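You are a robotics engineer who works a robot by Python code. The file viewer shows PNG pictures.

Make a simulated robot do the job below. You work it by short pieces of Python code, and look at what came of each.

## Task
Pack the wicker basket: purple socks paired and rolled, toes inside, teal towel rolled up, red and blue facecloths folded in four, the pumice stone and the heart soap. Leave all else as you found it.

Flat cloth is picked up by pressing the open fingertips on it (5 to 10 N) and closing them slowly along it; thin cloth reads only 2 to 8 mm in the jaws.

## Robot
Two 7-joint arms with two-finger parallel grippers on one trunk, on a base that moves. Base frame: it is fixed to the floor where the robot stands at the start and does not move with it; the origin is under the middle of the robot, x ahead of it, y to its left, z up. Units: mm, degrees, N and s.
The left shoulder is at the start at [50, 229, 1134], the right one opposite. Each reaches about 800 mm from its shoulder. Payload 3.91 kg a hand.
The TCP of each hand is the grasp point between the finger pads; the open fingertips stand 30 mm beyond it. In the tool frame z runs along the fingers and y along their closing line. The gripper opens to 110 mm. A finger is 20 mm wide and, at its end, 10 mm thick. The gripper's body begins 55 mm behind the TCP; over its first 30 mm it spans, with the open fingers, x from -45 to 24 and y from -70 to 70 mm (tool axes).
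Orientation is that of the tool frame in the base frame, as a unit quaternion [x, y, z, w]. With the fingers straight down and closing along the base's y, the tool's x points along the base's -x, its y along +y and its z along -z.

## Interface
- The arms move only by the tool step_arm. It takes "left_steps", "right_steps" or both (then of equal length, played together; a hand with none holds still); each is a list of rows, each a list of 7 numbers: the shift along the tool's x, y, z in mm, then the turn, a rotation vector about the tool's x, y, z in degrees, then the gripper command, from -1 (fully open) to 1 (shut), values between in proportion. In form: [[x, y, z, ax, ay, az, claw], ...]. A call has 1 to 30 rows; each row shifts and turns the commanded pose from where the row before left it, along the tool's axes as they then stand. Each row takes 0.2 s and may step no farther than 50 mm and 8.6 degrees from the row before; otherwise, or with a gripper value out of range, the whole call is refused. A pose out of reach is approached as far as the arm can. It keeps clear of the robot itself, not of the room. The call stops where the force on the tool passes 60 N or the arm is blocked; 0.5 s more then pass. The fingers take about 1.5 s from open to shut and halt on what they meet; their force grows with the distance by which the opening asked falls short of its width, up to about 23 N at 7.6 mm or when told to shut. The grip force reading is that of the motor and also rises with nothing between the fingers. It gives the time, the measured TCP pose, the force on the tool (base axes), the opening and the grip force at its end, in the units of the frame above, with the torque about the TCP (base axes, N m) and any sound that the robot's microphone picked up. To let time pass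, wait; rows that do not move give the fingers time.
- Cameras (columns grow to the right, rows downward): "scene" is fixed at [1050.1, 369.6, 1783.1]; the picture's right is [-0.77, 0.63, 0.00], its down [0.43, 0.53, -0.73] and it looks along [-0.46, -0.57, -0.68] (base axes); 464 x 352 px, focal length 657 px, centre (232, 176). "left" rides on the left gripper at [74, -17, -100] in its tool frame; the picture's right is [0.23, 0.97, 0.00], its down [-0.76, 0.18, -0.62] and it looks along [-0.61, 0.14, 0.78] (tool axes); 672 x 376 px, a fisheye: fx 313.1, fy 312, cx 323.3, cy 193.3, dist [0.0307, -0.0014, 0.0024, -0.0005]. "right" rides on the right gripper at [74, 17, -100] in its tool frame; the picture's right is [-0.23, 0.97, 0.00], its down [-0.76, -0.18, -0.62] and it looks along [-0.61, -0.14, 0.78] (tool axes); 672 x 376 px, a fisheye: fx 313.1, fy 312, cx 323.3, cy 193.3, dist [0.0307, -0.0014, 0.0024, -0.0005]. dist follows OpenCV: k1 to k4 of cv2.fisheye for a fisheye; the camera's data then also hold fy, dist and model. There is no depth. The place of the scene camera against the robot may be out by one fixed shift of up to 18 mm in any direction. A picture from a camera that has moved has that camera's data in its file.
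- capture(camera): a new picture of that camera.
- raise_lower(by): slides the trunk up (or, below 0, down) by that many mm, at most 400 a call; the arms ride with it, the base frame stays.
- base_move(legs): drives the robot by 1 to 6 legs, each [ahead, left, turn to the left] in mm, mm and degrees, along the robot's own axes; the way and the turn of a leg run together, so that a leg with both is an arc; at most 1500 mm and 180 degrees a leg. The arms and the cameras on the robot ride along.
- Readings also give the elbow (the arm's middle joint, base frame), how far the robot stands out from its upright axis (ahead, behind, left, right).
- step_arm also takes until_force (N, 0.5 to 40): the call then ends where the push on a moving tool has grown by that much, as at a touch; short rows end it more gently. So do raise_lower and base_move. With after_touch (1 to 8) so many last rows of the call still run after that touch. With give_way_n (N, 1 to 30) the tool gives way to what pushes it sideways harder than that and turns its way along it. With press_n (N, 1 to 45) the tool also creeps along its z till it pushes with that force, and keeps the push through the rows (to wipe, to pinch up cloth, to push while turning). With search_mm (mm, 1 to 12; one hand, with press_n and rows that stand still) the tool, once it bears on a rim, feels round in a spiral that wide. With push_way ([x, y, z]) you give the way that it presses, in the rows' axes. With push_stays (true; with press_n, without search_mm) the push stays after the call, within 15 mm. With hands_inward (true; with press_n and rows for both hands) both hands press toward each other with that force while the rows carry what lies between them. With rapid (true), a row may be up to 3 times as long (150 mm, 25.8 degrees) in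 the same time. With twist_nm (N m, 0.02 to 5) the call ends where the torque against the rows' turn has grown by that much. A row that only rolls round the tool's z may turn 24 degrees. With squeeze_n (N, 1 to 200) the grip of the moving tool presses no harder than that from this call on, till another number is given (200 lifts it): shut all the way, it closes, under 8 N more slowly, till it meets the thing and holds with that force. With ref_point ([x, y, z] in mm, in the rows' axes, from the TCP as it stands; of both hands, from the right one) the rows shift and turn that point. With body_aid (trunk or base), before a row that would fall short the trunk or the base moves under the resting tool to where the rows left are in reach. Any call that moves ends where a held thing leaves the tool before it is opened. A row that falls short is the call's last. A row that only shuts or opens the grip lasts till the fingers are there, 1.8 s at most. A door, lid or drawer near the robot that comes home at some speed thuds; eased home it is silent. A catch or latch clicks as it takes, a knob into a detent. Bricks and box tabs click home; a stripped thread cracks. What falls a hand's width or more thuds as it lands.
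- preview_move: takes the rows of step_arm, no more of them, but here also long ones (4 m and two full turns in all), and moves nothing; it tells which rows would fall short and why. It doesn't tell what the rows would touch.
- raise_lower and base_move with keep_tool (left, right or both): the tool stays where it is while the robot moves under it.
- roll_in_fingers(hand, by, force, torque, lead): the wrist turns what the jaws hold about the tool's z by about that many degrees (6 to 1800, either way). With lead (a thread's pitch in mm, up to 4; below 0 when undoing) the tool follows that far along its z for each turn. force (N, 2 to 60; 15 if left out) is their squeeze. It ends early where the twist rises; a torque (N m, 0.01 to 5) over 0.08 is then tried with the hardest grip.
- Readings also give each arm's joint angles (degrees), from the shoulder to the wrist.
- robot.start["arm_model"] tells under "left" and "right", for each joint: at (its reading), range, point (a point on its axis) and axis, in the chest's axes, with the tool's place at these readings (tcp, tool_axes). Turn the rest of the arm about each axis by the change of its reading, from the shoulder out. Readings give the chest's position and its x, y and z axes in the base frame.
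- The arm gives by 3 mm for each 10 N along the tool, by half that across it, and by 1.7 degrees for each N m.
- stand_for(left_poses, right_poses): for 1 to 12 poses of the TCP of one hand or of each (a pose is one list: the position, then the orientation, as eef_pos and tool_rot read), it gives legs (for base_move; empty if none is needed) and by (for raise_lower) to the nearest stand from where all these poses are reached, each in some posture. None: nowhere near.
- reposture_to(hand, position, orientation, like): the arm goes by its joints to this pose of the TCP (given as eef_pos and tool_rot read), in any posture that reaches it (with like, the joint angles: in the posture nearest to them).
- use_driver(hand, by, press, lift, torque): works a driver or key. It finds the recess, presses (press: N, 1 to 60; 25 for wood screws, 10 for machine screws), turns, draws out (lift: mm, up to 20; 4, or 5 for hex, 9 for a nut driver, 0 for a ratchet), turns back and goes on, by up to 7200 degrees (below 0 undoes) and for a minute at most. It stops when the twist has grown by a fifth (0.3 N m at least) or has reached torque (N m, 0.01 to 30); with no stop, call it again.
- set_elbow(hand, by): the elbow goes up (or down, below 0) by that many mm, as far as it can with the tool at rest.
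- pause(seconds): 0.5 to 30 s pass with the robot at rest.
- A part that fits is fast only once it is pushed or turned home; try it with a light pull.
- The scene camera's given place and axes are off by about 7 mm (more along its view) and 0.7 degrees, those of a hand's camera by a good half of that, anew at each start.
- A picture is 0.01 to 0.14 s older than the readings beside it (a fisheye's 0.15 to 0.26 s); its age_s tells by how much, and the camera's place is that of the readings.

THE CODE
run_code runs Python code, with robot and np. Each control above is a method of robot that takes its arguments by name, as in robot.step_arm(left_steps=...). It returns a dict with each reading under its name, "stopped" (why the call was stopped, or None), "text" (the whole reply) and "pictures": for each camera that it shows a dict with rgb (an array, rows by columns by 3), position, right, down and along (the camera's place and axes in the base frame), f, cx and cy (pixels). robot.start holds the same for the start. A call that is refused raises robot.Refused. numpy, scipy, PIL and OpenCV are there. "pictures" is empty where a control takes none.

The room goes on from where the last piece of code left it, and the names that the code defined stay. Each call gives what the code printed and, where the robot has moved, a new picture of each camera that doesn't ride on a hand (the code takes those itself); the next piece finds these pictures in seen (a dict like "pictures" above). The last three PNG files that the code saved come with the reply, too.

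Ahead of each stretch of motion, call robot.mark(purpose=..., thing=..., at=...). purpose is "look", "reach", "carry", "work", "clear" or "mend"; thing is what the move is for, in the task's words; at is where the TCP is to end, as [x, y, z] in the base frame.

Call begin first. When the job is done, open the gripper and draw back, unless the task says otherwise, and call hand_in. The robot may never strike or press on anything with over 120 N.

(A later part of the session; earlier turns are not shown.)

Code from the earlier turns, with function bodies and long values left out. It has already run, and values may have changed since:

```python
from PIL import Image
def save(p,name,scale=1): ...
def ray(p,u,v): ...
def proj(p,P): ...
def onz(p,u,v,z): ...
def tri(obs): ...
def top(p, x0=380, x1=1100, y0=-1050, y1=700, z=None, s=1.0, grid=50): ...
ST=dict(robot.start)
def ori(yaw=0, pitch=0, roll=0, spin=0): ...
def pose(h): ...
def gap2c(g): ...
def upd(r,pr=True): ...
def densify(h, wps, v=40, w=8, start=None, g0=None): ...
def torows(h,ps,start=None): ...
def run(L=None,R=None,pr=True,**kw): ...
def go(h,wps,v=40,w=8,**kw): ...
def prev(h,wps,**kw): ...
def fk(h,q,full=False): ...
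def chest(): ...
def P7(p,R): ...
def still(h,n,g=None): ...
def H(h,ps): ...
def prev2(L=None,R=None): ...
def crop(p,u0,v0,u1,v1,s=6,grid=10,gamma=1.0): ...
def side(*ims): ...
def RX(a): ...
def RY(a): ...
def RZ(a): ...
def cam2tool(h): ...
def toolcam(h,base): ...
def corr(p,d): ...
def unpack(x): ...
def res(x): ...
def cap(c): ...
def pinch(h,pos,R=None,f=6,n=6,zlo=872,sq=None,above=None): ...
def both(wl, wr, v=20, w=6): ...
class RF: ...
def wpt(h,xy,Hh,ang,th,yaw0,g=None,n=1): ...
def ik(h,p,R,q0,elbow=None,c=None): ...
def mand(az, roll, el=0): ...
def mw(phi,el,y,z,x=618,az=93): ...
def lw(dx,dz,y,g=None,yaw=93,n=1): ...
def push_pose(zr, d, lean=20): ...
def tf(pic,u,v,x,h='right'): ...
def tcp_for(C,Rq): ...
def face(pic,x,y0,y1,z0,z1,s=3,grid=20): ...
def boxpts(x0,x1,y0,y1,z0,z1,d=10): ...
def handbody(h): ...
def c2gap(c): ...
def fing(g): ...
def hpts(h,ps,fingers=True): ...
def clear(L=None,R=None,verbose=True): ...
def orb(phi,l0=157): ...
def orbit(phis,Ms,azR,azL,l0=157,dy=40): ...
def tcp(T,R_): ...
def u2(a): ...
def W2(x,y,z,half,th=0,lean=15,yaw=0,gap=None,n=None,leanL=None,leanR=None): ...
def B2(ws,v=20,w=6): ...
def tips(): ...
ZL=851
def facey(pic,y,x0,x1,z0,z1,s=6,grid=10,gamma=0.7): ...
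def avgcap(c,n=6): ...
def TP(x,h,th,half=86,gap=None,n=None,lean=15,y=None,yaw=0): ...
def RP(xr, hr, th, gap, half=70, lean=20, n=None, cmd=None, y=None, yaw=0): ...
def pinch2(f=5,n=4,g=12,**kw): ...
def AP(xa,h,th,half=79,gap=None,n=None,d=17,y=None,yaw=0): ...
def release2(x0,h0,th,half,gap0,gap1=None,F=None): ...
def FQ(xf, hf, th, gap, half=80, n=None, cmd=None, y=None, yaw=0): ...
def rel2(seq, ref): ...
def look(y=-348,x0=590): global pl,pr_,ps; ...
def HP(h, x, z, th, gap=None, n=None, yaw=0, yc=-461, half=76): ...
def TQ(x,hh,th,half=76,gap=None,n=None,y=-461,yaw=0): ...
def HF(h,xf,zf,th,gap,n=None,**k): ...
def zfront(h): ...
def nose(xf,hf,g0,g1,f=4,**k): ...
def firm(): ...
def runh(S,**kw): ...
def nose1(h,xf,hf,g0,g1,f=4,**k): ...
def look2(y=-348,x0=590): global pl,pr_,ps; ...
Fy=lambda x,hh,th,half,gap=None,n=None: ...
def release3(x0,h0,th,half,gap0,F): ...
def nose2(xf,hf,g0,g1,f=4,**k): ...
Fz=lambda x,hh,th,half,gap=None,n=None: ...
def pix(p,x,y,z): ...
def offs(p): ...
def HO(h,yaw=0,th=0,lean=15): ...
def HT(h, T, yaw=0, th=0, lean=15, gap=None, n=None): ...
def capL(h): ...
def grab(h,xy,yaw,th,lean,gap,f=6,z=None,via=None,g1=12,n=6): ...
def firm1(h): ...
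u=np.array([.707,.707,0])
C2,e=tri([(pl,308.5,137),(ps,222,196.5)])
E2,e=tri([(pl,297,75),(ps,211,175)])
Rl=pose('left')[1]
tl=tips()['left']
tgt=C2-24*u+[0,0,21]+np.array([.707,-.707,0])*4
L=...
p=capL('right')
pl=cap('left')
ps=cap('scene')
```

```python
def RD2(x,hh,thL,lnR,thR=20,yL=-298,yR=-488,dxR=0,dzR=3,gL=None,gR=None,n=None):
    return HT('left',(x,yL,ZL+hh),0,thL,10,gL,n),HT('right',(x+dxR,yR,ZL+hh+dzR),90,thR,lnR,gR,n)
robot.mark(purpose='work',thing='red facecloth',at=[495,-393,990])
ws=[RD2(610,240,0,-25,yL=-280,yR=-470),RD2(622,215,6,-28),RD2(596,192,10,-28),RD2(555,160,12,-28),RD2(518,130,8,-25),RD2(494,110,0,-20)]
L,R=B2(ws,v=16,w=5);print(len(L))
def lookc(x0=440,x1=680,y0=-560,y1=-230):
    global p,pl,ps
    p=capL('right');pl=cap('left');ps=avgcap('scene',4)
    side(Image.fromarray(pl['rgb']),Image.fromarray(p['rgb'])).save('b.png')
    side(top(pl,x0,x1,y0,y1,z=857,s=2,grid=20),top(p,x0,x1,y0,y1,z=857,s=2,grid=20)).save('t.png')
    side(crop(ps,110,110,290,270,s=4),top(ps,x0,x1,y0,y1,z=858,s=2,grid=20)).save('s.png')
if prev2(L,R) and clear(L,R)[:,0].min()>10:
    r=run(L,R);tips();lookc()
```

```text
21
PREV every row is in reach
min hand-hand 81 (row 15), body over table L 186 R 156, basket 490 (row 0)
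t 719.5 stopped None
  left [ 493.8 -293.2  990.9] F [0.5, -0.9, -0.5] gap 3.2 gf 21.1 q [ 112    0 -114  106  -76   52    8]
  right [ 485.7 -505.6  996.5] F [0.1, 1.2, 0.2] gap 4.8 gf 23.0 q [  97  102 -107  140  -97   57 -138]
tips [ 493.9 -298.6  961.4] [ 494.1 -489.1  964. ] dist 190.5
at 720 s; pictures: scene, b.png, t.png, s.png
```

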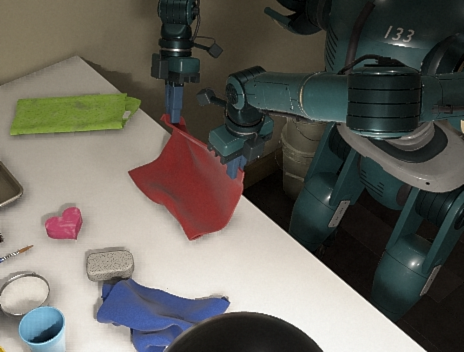

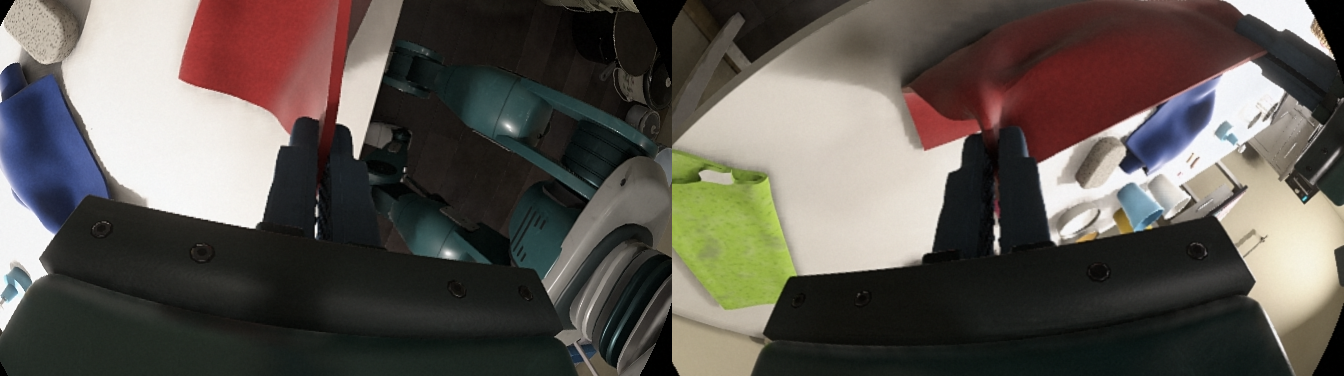

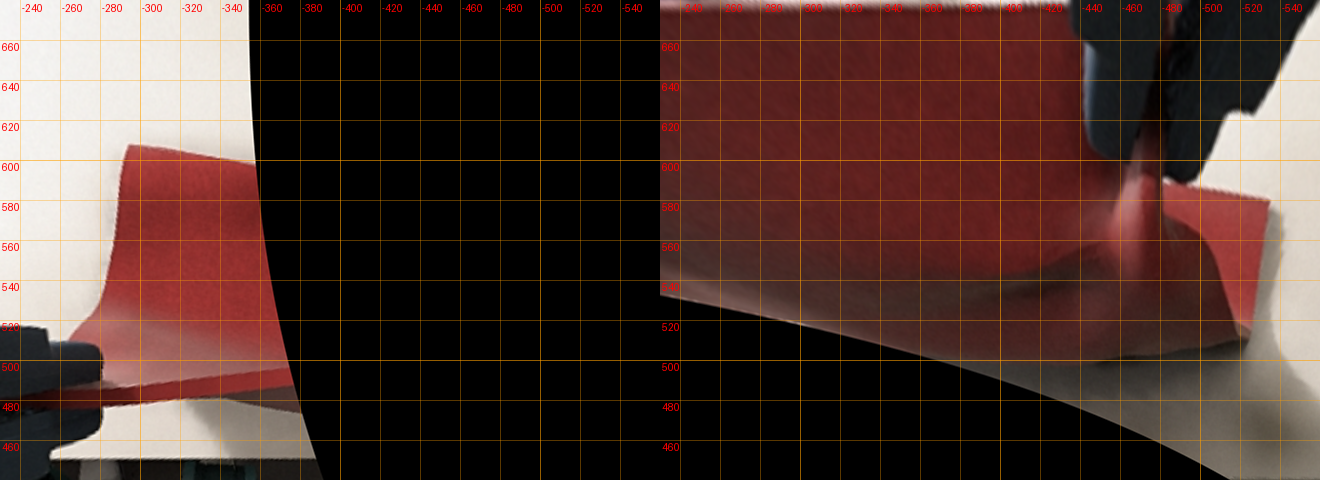

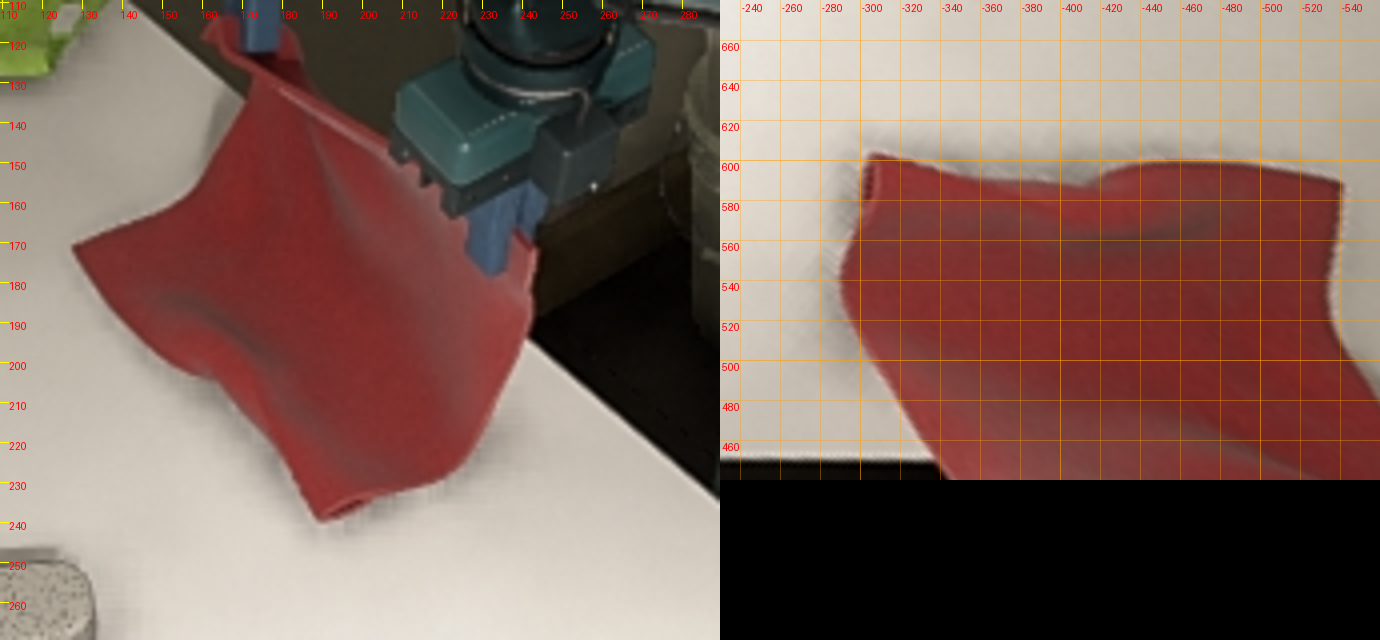

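```python
robot.mark(purpose='mend',thing='red facecloth',at=[640,-393,1120])
ws=[RD2(545,175,6,-25),RD2(605,232,4,-25),RD2(640,246,4,-28)]
L,R=B2(ws,v=22,w=5);print(len(L))
if prev2(L,R) and clear(L,R)[:,0].min()>10:
    r=run(L,R);tips()
```

```text
10
PREV every row is in reach
min hand-hand 82 (row 3), body over table L 200 R 172, basket 530 (row 0)
t 722.8 stopped None
  left [ 639.  -292.7 1126.1] F [0.2, -1.1, -0.9] gap 3.2 gf 21.1 q [ 115    1 -104   74  -62   74  -22]
  right [ 629.6 -503.9 1130.7] F [0.1, 0.9, 0.2] gap 4.8 gf 23.0 q [ 110   78  -96  116  -84   67 -136]
tips [ 641.  -297.9 1096.6] [ 641.5 -487.8 1099.7] dist 189.9
at 723 s; pictures: scene
```

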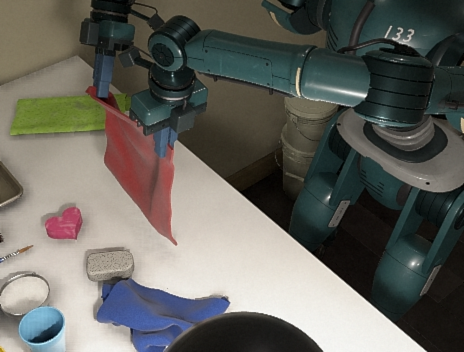

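```python
p=capL('right');pl=cap('left');ps=cap('scene')
side(crop(pl,230,0,380,160,s=4),crop(p,150,0,400,190,s=3,gamma=0.6)).save('b.png');crop(ps,90,90,260,290,s=5).save('s.png')
face(ps,635,-580,-220,840,1120,s=2,grid=20).save('f.png')
```

```text
at 723 s; pictures: b.png, s.png, f.png
```

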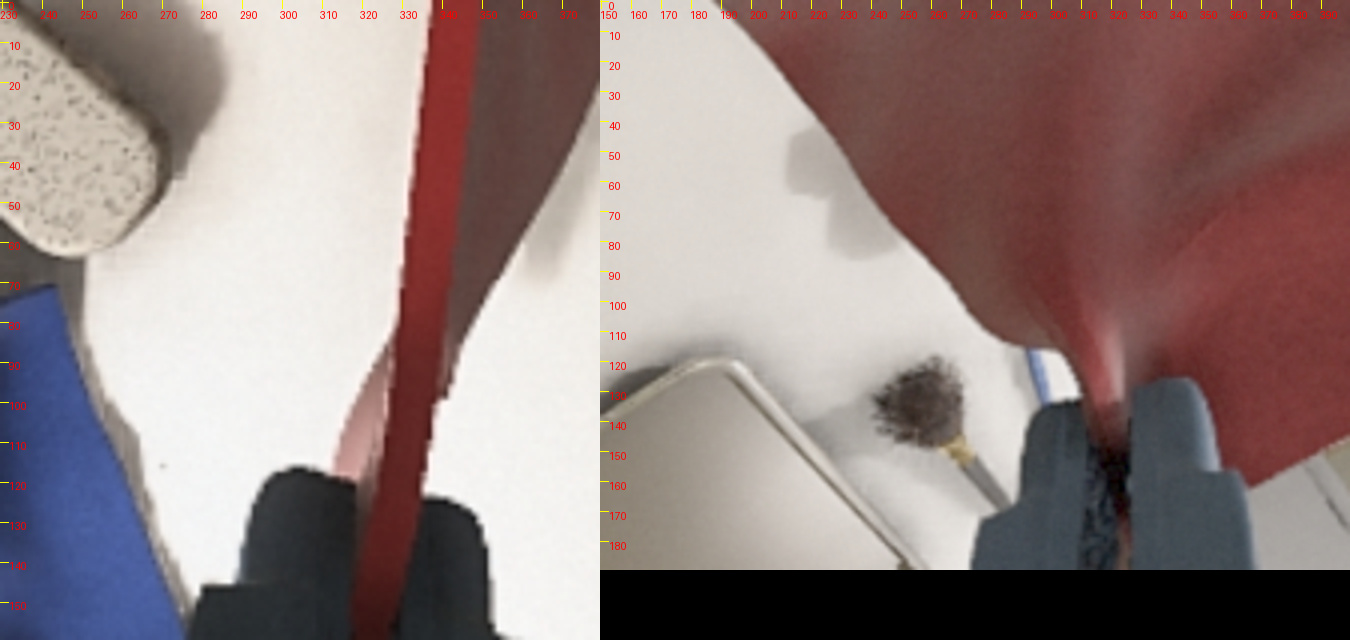

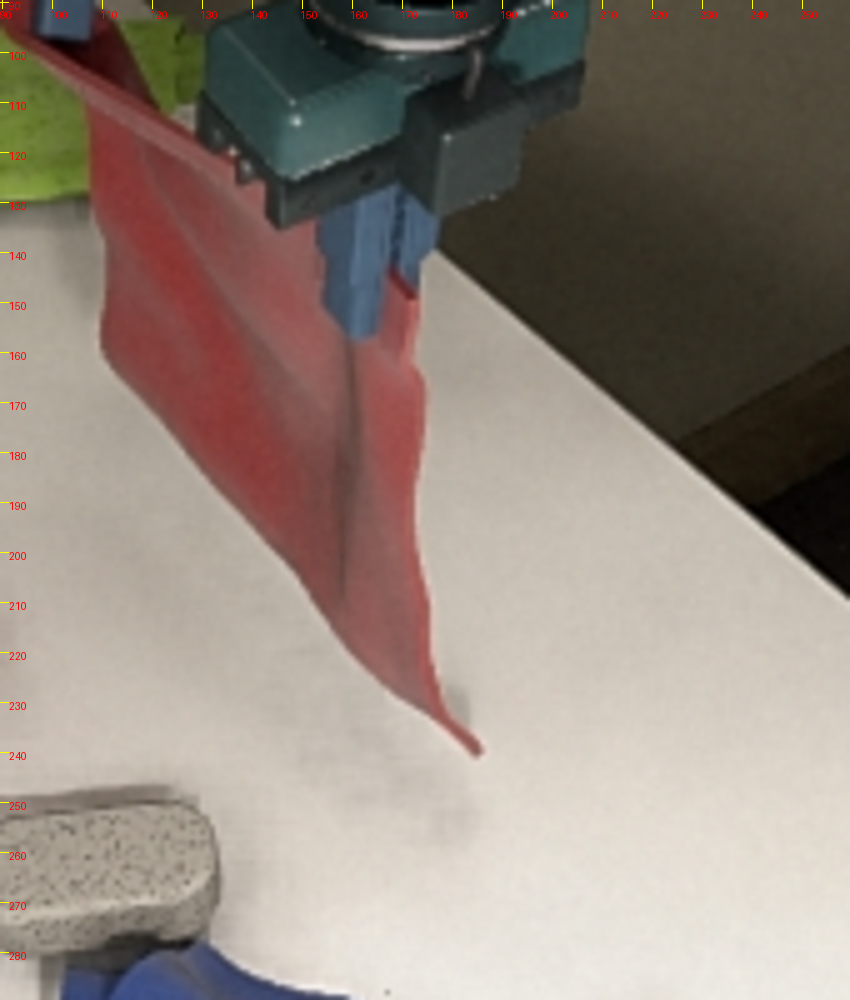

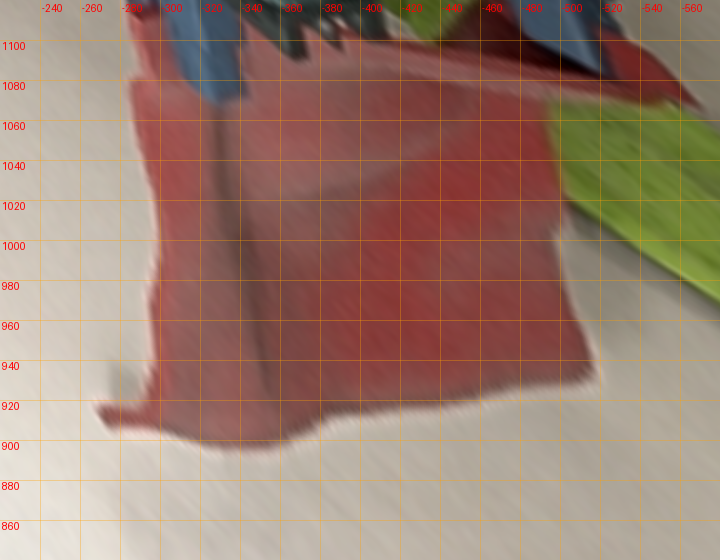

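```python
ws=[RD2(540,250,-5,-10),RD2(450,240,-15,8),RD2(432,205,-18,12),RD2(442,175,-18,12),RD2(485,152,-16,6),RD2(540,128,-12,-5),RD2(580,110,-5,-15)]
L,R=B2(ws,v=20,w=5);print(len(L))
if prev2(L,R) and clear(L,R)[:,0].min()>10:
    robot.mark(purpose='work',thing='red facecloth',at=[580,-393,990])
    r=run(L,R);tips();lookc()
```

```text
23
PREV every row is in reach
min hand-hand 77 (row 11), body over table L 180 R 160, basket 526 (row 22)
t 731.2 stopped None
  left [ 582.6 -292.7  990.8] F [0.2, -0.4, -0.4] gap 3.2 gf 20.7 q [ 103    1 -112   84  -66   62  -15]
  right [ 574.6 -504.2  996.7] F [-0.1, 0.7, 0.1] gap 4.8 gf 23.2 q [  91   83 -100  120  -88   58 -141]
tips [ 579.8 -297.8  961.4] [ 580.5 -487.3  963.5] dist 189.4
at 731 s; pictures: scene, b.png, t.png, s.png
```

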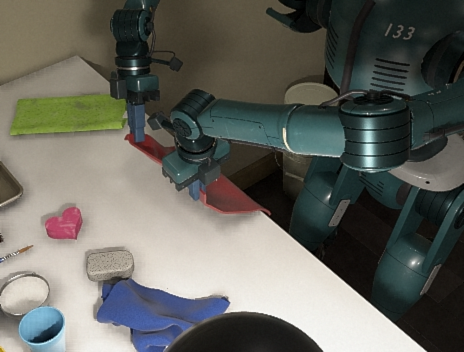

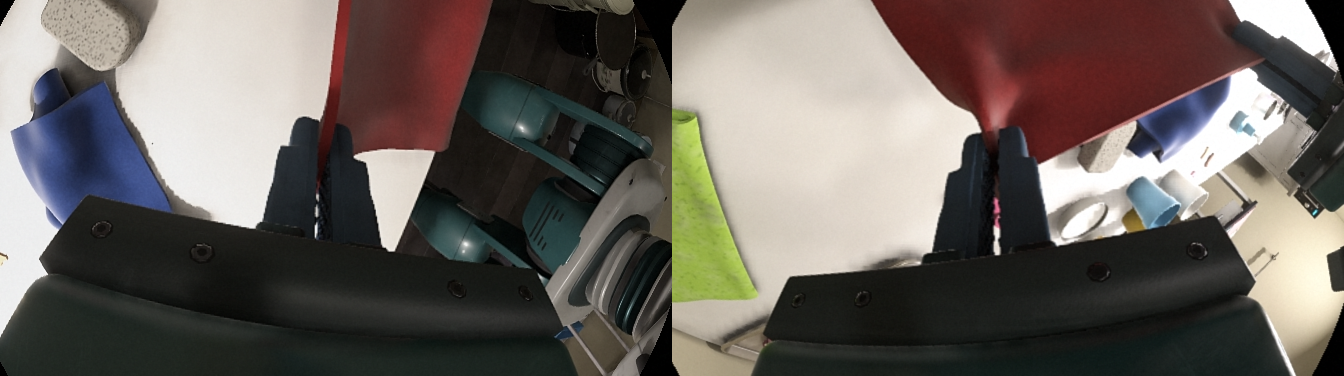

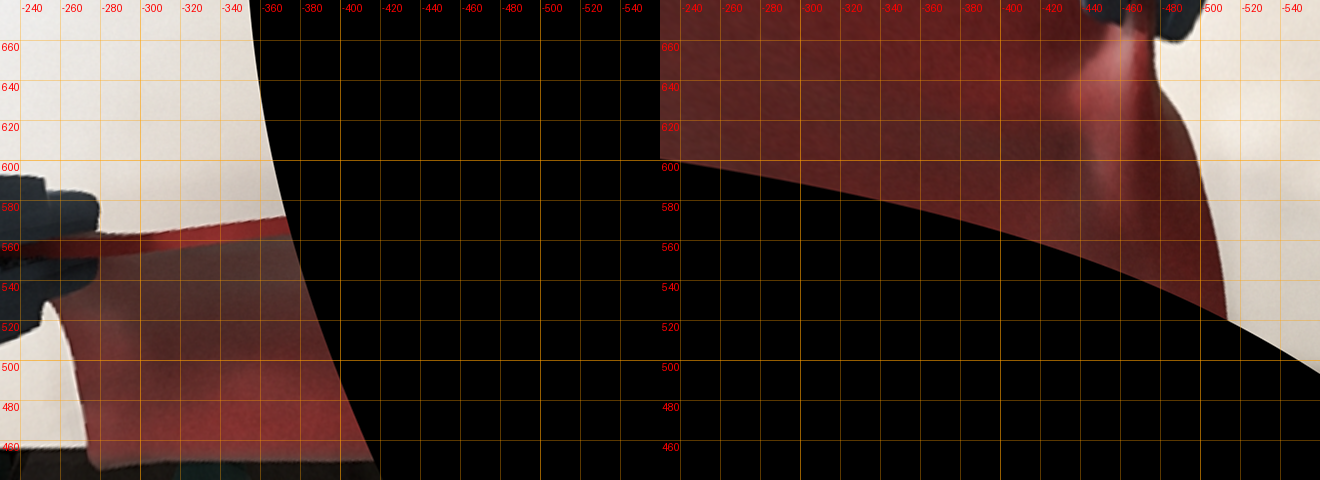

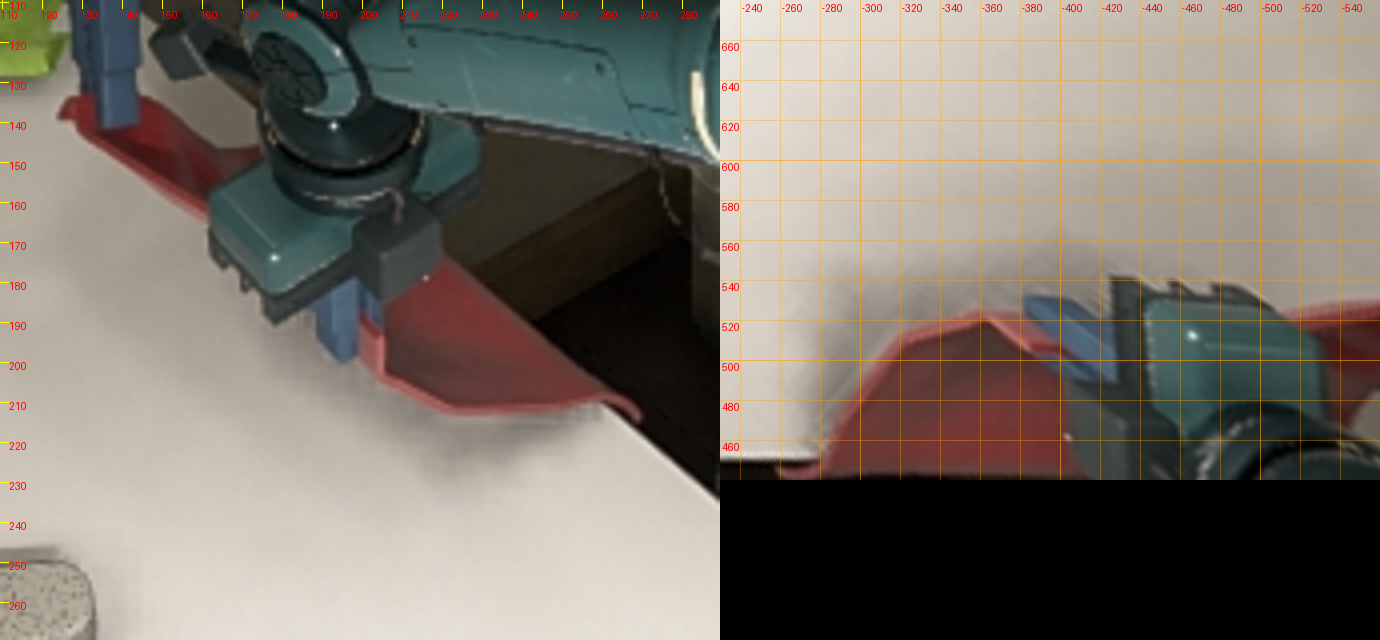

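```python
ws=[RD2(612,100,-5,-15),RD2(634,96,0,-20)]
L,R=B2(ws,v=14,w=5);print(len(L))
if prev2(L,R) and clear(L,R)[:,0].min()>10:
    robot.mark(purpose='work',thing='red facecloth',at=[634,-393,977])
    r=run(L,R);tips();lookc()
```

```text
5
PREV every row is in reach
min hand-hand 81 (row 0), body over table L 170 R 142, basket 524 (row 2)
t 733.2 stopped None
  left [ 633.2 -292.5  976.7] F [0.0, -0.3, -0.6] gap 3.2 gf 20.8 q [ 101   -1 -113   76  -69   61  -20]
  right [ 625.2 -504.2  982.4] F [-0.1, 0.6, 0.2] gap 4.8 gf 22.7 q [  89   76  -99  113  -90   53 -142]
tips [ 633.2 -297.7  947.2] [ 633.4 -487.4  949.9] dist 189.7
at 733 s; pictures: scene, b.png, t.png, s.png
```

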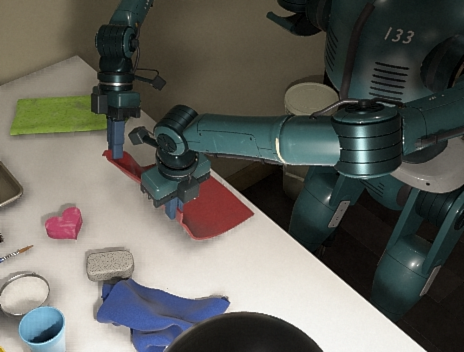

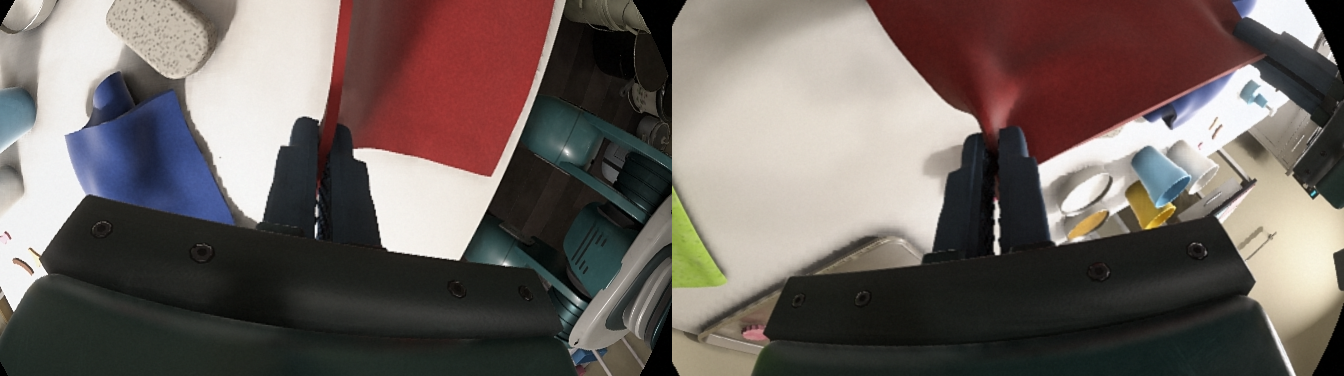

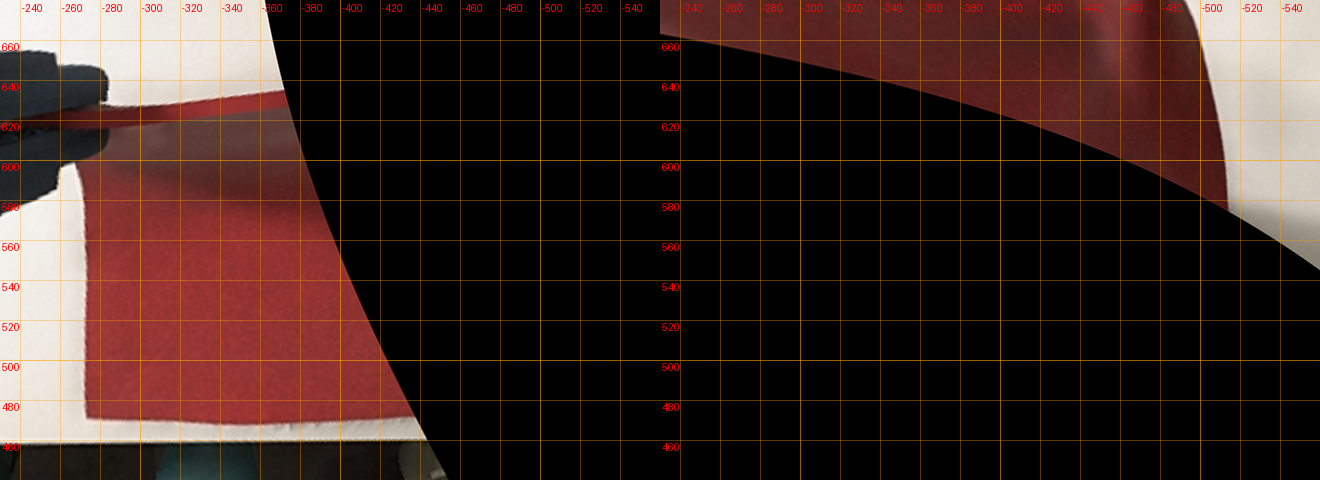

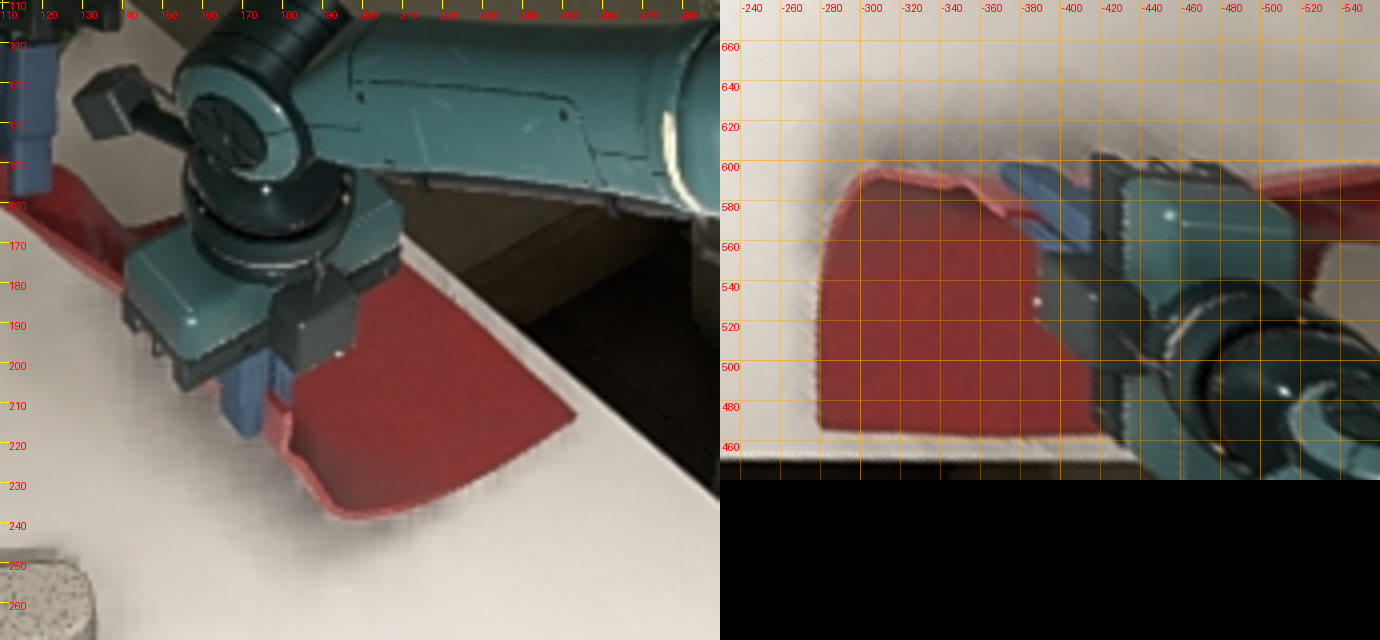

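```python
ws=[RD2(603,108,12,-30,dxR=3),RD2(568,104,25,-42,dxR=8),RD2(533,82,34,-50,dxR=14,dzR=4),RD2(508,54,36,-52,dxR=20,dzR=6),RD2(495,36,36,-52,dxR=24,dzR=7)]
L,R=B2(ws,v=14,w=5);print(len(L))
ok=prev2(L,R);o=clear(L,R)
L2,R2=B2(ws+[RD2(484,18,36,-52,dxR=28,dzR=12)],v=14,w=5);prev2(L2,R2);clear(L2,R2)
if ok and o[:,0].min()>10:
    robot.mark(purpose='work',thing='red facecloth',at=[480,-393,912])
    r=run(L,R);tips();lookc()
```

```text
15
PREV every row is in reach
min hand-hand 71 (row 14), body over table L 56 R 38, basket 512 (row 14)
PREV every row is in reach
min hand-hand 69 (row 16), body over table L 38 R 25, basket 510 (row 16)
t 738.8 stopped None
  left [ 477.7 -295.4  911.5] F [1.5, -5.0, -0.4] gap 3.2 gf 20.6 q [  96  -13 -122  117 -136   77   52]
  right [ 496.4 -500.3  917.3] F [-1.0, 4.5, 0.1] gap 4.8 gf 22.9 q [ -45   35   18  140 -145   41 -152]
tips [ 495.2 -300.9  887.8] [ 518.1 -487.   894. ] dist 187.7
at 739 s; pictures: scene, b.png, t.png, s.png
```

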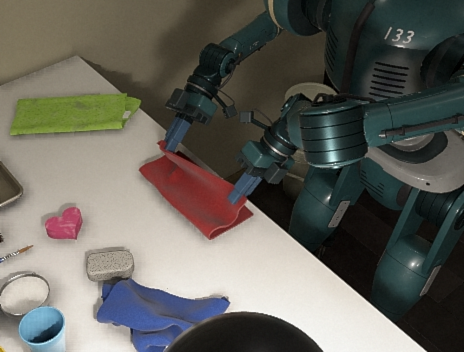

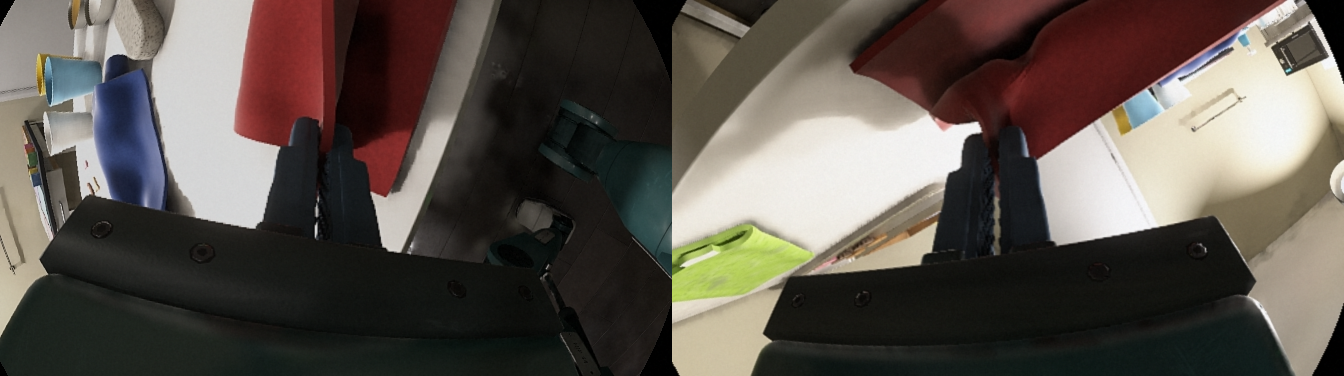

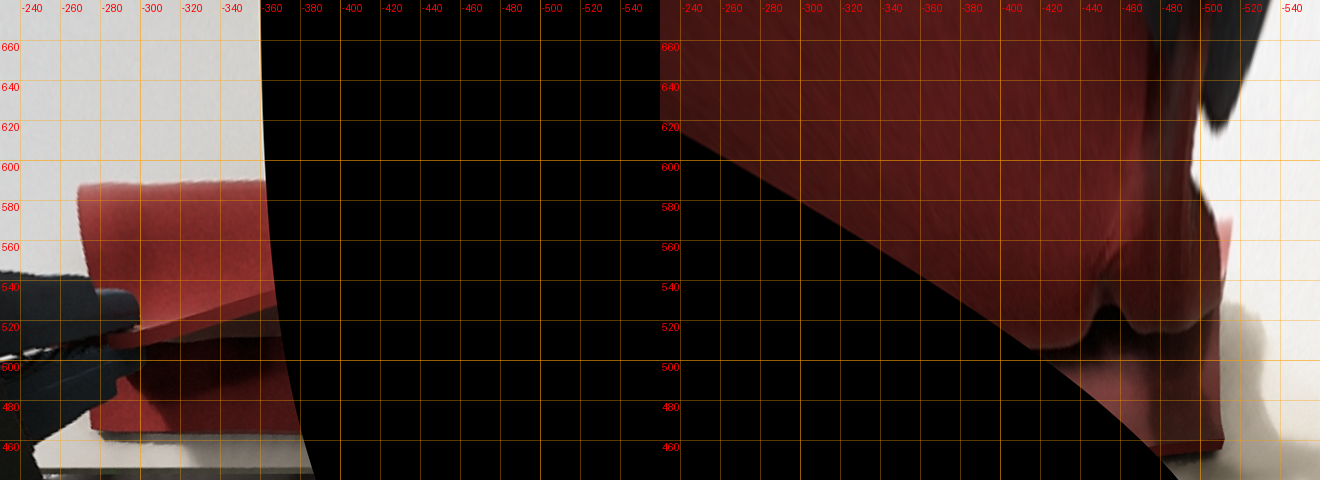

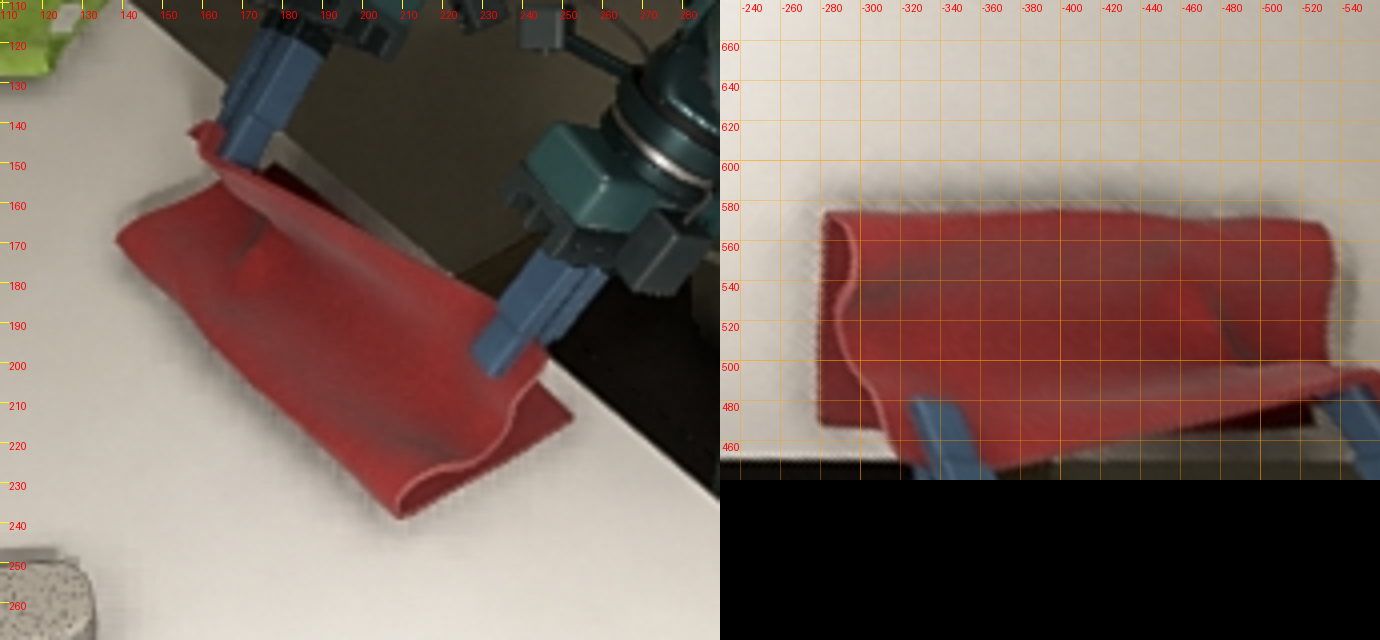

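```python
robot.mark(purpose='work',thing='red facecloth',at=[478,-393,902])
ws=[RD2(492,24,38,-52,yL=-298,yR=-484,dxR=24,dzR=10,n=2)]
L,R=B2(ws,v=10,w=5);clear(L,R);r=run(L,R)
robot.mark(purpose='clear',thing='red facecloth',at=[510,-393,990])
ws=[RD2(494,28,38,-52,yL=-298,yR=-486,dxR=21,dzR=8,gL=22,gR=30,n=3),RD2(470,44,36,-48,yL=-298,yR=-488,dxR=24,dzR=10,gL=30,gR=36,n=3),RD2(475,85,18,-28,yL=-298,yR=-510,dxR=24,dzR=15,gL=45,gR=45),
    (HT('left',(520,-325,955),-40,0,5,56),HT('right',(535,-580,990),60,10,0,50))]
L,R=B2(ws,v=20,w=7);print(len(L))
if prev2(L,R) and clear(L,R)[:,0].min()>10:
    r=run(L,R);tips();lookc()
```

```text
min hand-hand 65 (row 1), body over table L 41 R 29, basket 510 (row 1)
t 739.6 stopped None
  left [ 474.3 -292.6  897.9] F [1.5, -4.7, -0.1] gap 3.2 gf 20.6 q [  92  -13 -123  116 -140   81   50]
  right [ 494.3 -496.7  908.8] F [-1.1, 4.1, 0.0] gap 4.8 gf 22.8 q [ -45   34   16  140 -147   40 -153]
16
PREV right hand would fall short: row 7 (row 7: joint 4 at its end (1 is at the shoulder); short by 20.0 mm and 7.0 degrees; another posture of the arm reaches the last pose; with body_aid the robot looks for a place from which the rows are in reach)
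at 740 s; pictures: scene
```

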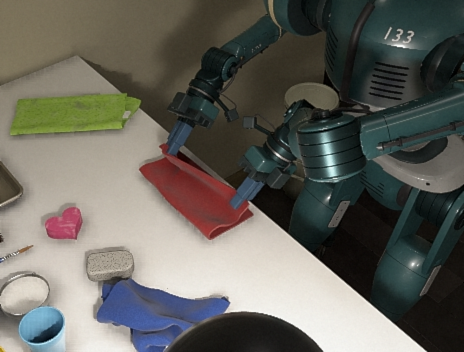

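```python
ws=[RD2(494,28,38,-51,yL=-298,yR=-486,dxR=22,dzR=6,gL=22,gR=30,n=3),RD2(470,44,36,-38,yL=-298,yR=-489,dxR=25,dzR=6,gL=30,gR=36,n=3),RD2(475,85,18,-18,yL=-298,yR=-515,dxR=20,dzR=10,gL=45,gR=45),
    (HT('left',(520,-325,955),-40,0,5,56),HT('right',(535,-590,990),60,10,0,50))]
L,R=B2(ws,v=20,w=7);print(len(L))
if prev2(L,R) and clear(L,R)[:,0].min()>10:
    r=run(L,R);tips();lookc()
```

```text
16
PREV every row is in reach
min hand-hand 66 (row 0), body over table L 42 R 30, basket 510 (row 0)
t 743.6 stopped None
  left [ 522.1 -321.   983.7] F [0.2, 0.6, -0.3] gap 54.3 gf 0.0 q [ 93  -4 -99  89 -83  77 -38]
  right [ 536.  -602.8 1025. ] F [-0.2, 0.1, 0.3] gap 48.5 gf 0.0 q [ -36   90   37  115  -84   83 -125]
tips [ 520.3 -323.   953.8] [ 536.5 -591.3  989.4] dist 271.1
at 744 s; pictures: scene, b.png, t.png, s.png
```

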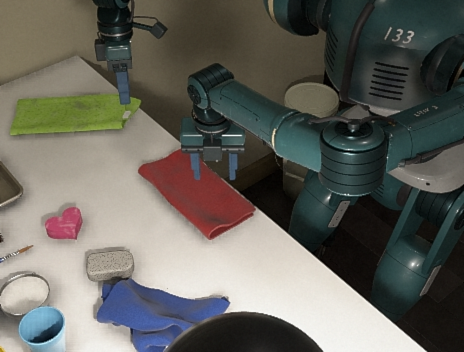

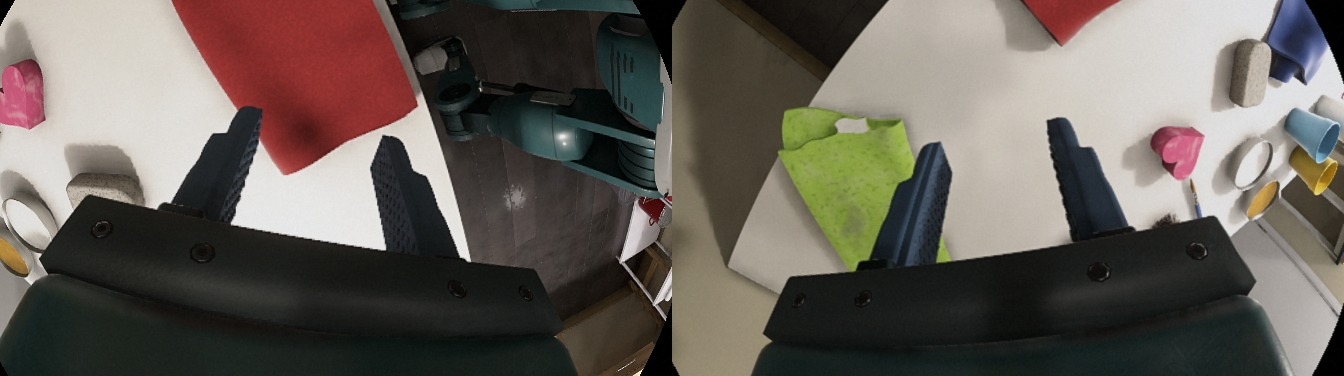

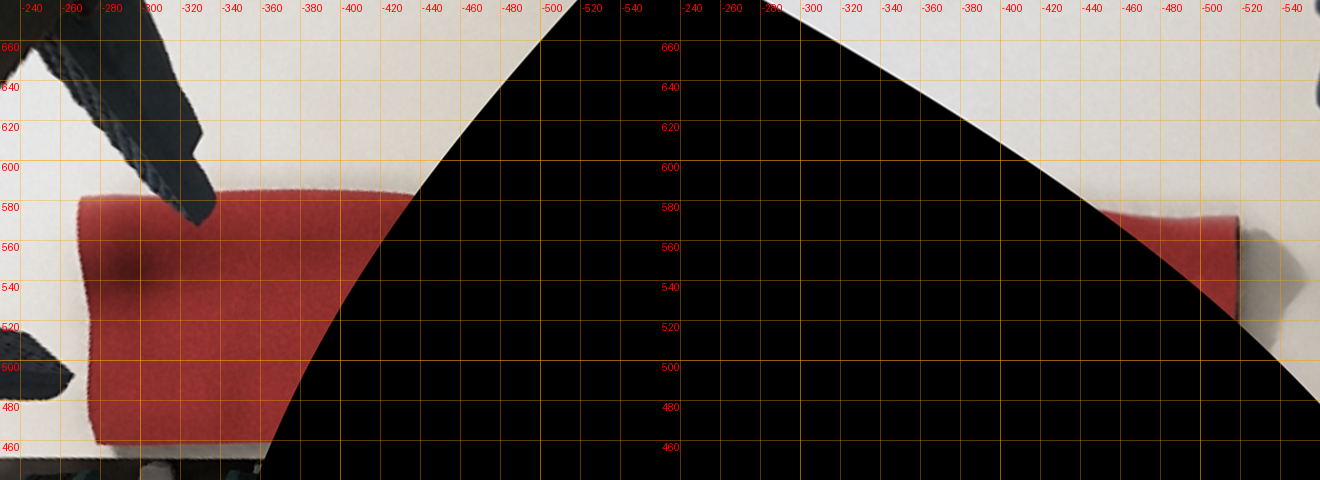

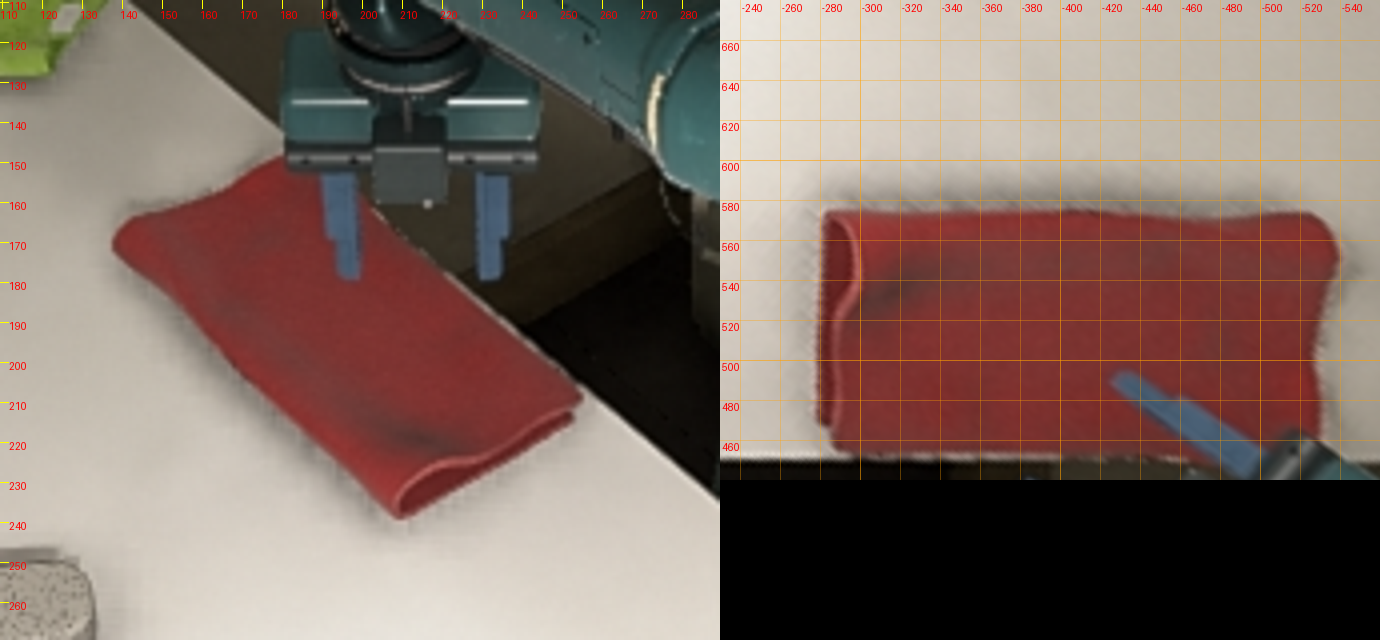

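```python
L=densify('left',[HT('left',(523,-395.5,895),-90,0,0,58),HT('left',(523,-395.5,858),-90,0,0,58),HT('left',(523,-395.5,1010),-90,0,0,58)],v=16,w=7)
ok=prev2(L,None);clear(L,None)
if ok:
    robot.mark(purpose='reach',thing='red facecloth',at=[523,-395,887])
    r=grab('left',(523,-395.5),-90,0,0,58,f=7,z=858,via=[HT('left',(523,-395.5,895),-90,0,0,58)],g1=20,n=8);tips();lookc()
```

```text
PREV every row is in reach
min hand-hand 67 (row 18), body over table L 92 R 210, basket 532 (row 0)
min hand-hand 87 (row 7), body over table L 92 R 210, basket 532 (row 0)
PREV every row is in reach
press [-0.4, 0.8, 3.9] [-0.2  0.6 -1.3]
t 751.5 stopped None
  left [ 523.  -395.8  886.1] F [0.6, -1.2, 8.3] gap 11.5 gf 22.9 q [  82  -23 -108   64  -90   74  -92]
  right [ 535.3 -602.7 1025.1] F [0.1, -0.1, 0.0] gap 48.5 gf 0.0 q [ -36   90   37  115  -84   83 -125]
tips [ 523.  -395.7  856.1] [ 535.9 -591.2  989.6] dist 237.1
at 752 s; pictures: scene, b.png, t.png, s.png
```

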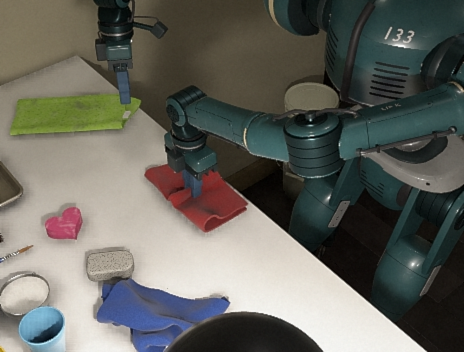

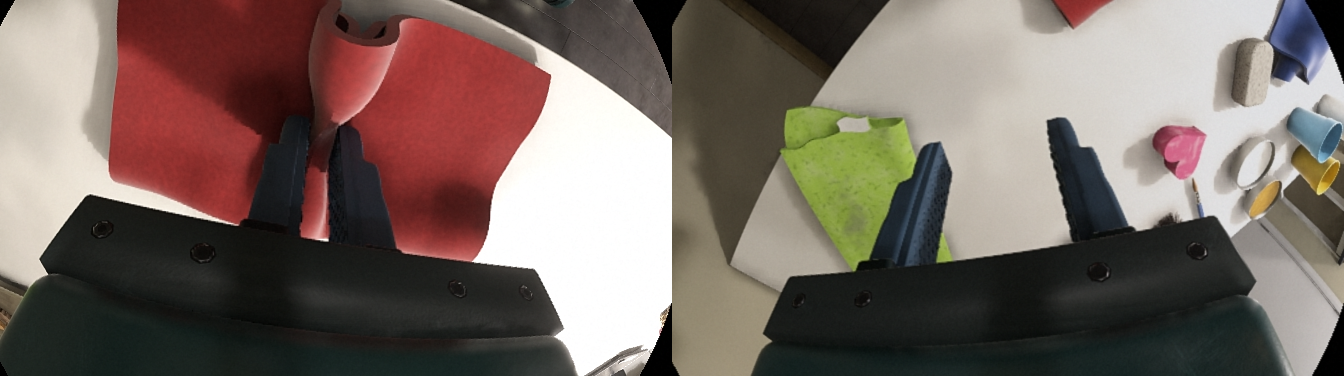

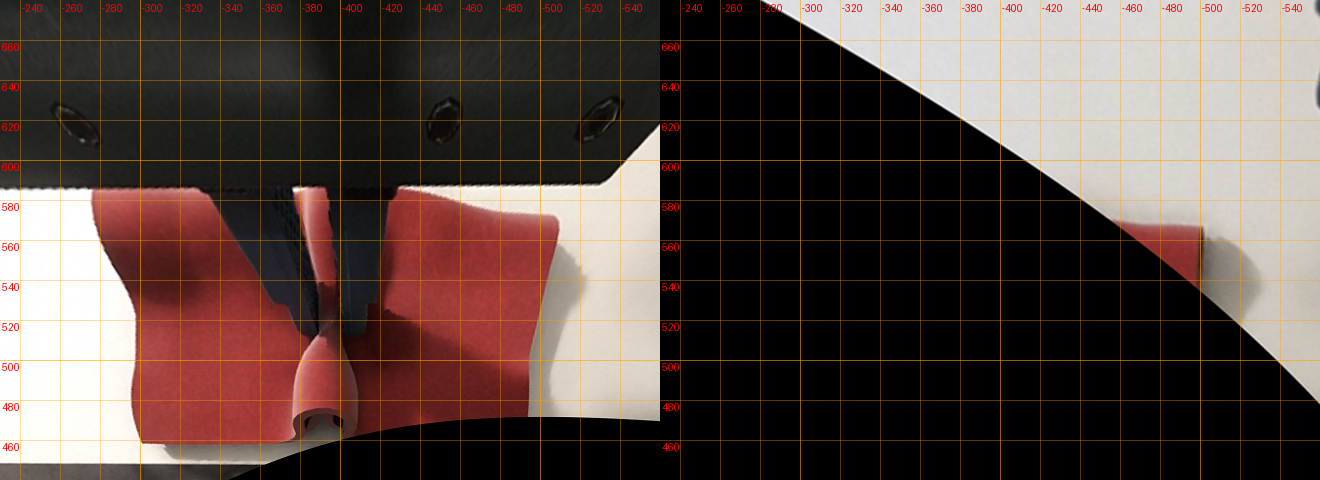

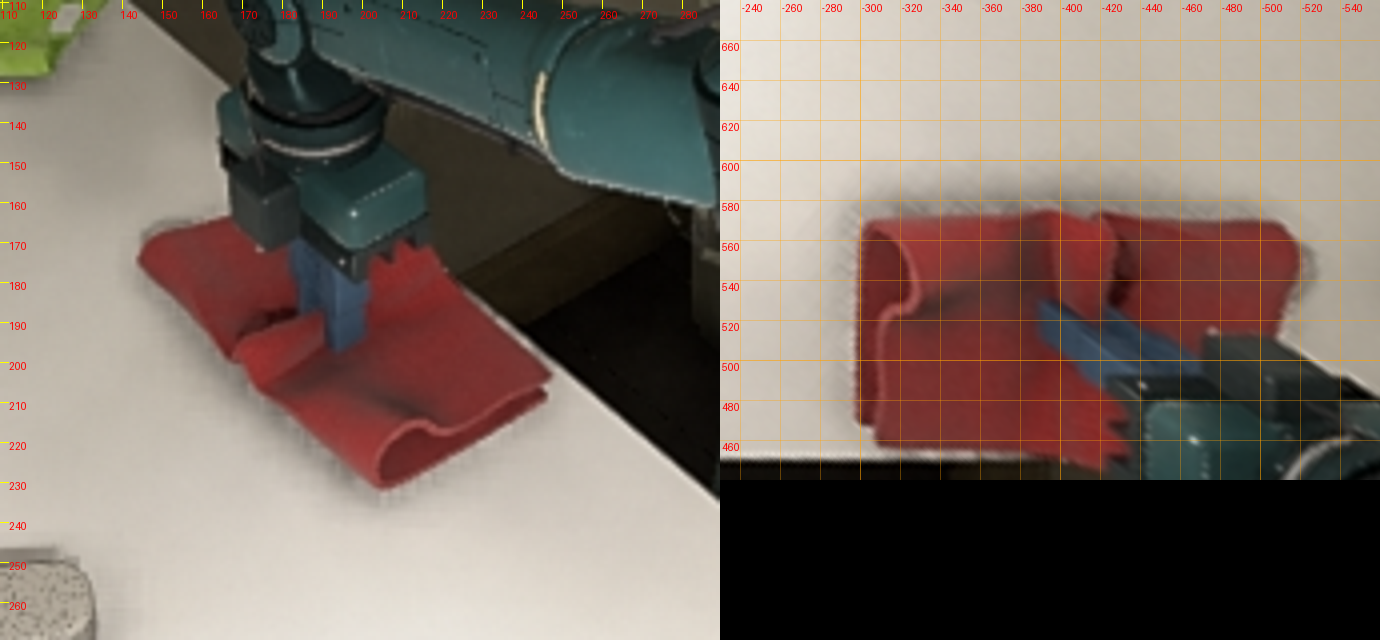

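```python
robot.mark(purpose='carry',thing='red facecloth',at=[560,-330,1100])
L=densify('left',[HT('left',(523,-395.5,950),-90,0,0),HT('left',(540,-375,1020),-90,0,0),HT('left',(560,-330,1070),-90,0,0)],v=22,w=7)
if prev2(L,None) and clear(L,None)[:,0].min()>10:
    r=run(L=L);tips();pl=cap('left');ps=avgcap('scene',3)
    save(pl,'l.png',1.5);crop(ps,110,90,290,250,s=5).save('s.png')
```

```text
PREV every row is in reach
min hand-hand 70 (row 4), body over table L 109 R 210, basket 580 (row 12)
t 754.6 stopped None
  left [ 559.2 -330.1 1097.1] F [0.0, 0.3, -0.7] gap 10.3 gf 20.5 q [103  -8 -89  77 -78  92 -95]
  right [ 535.7 -602.9 1024.7] F [0.1, 0.2, -0.3] gap 48.5 gf 0.0 q [ -36   90   37  115  -84   83 -125]
tips [ 559.1 -329.9 1067.1] [ 536.2 -591.4  989.1] dist 273.8
at 755 s; pictures: scene, l.png, s.png
```

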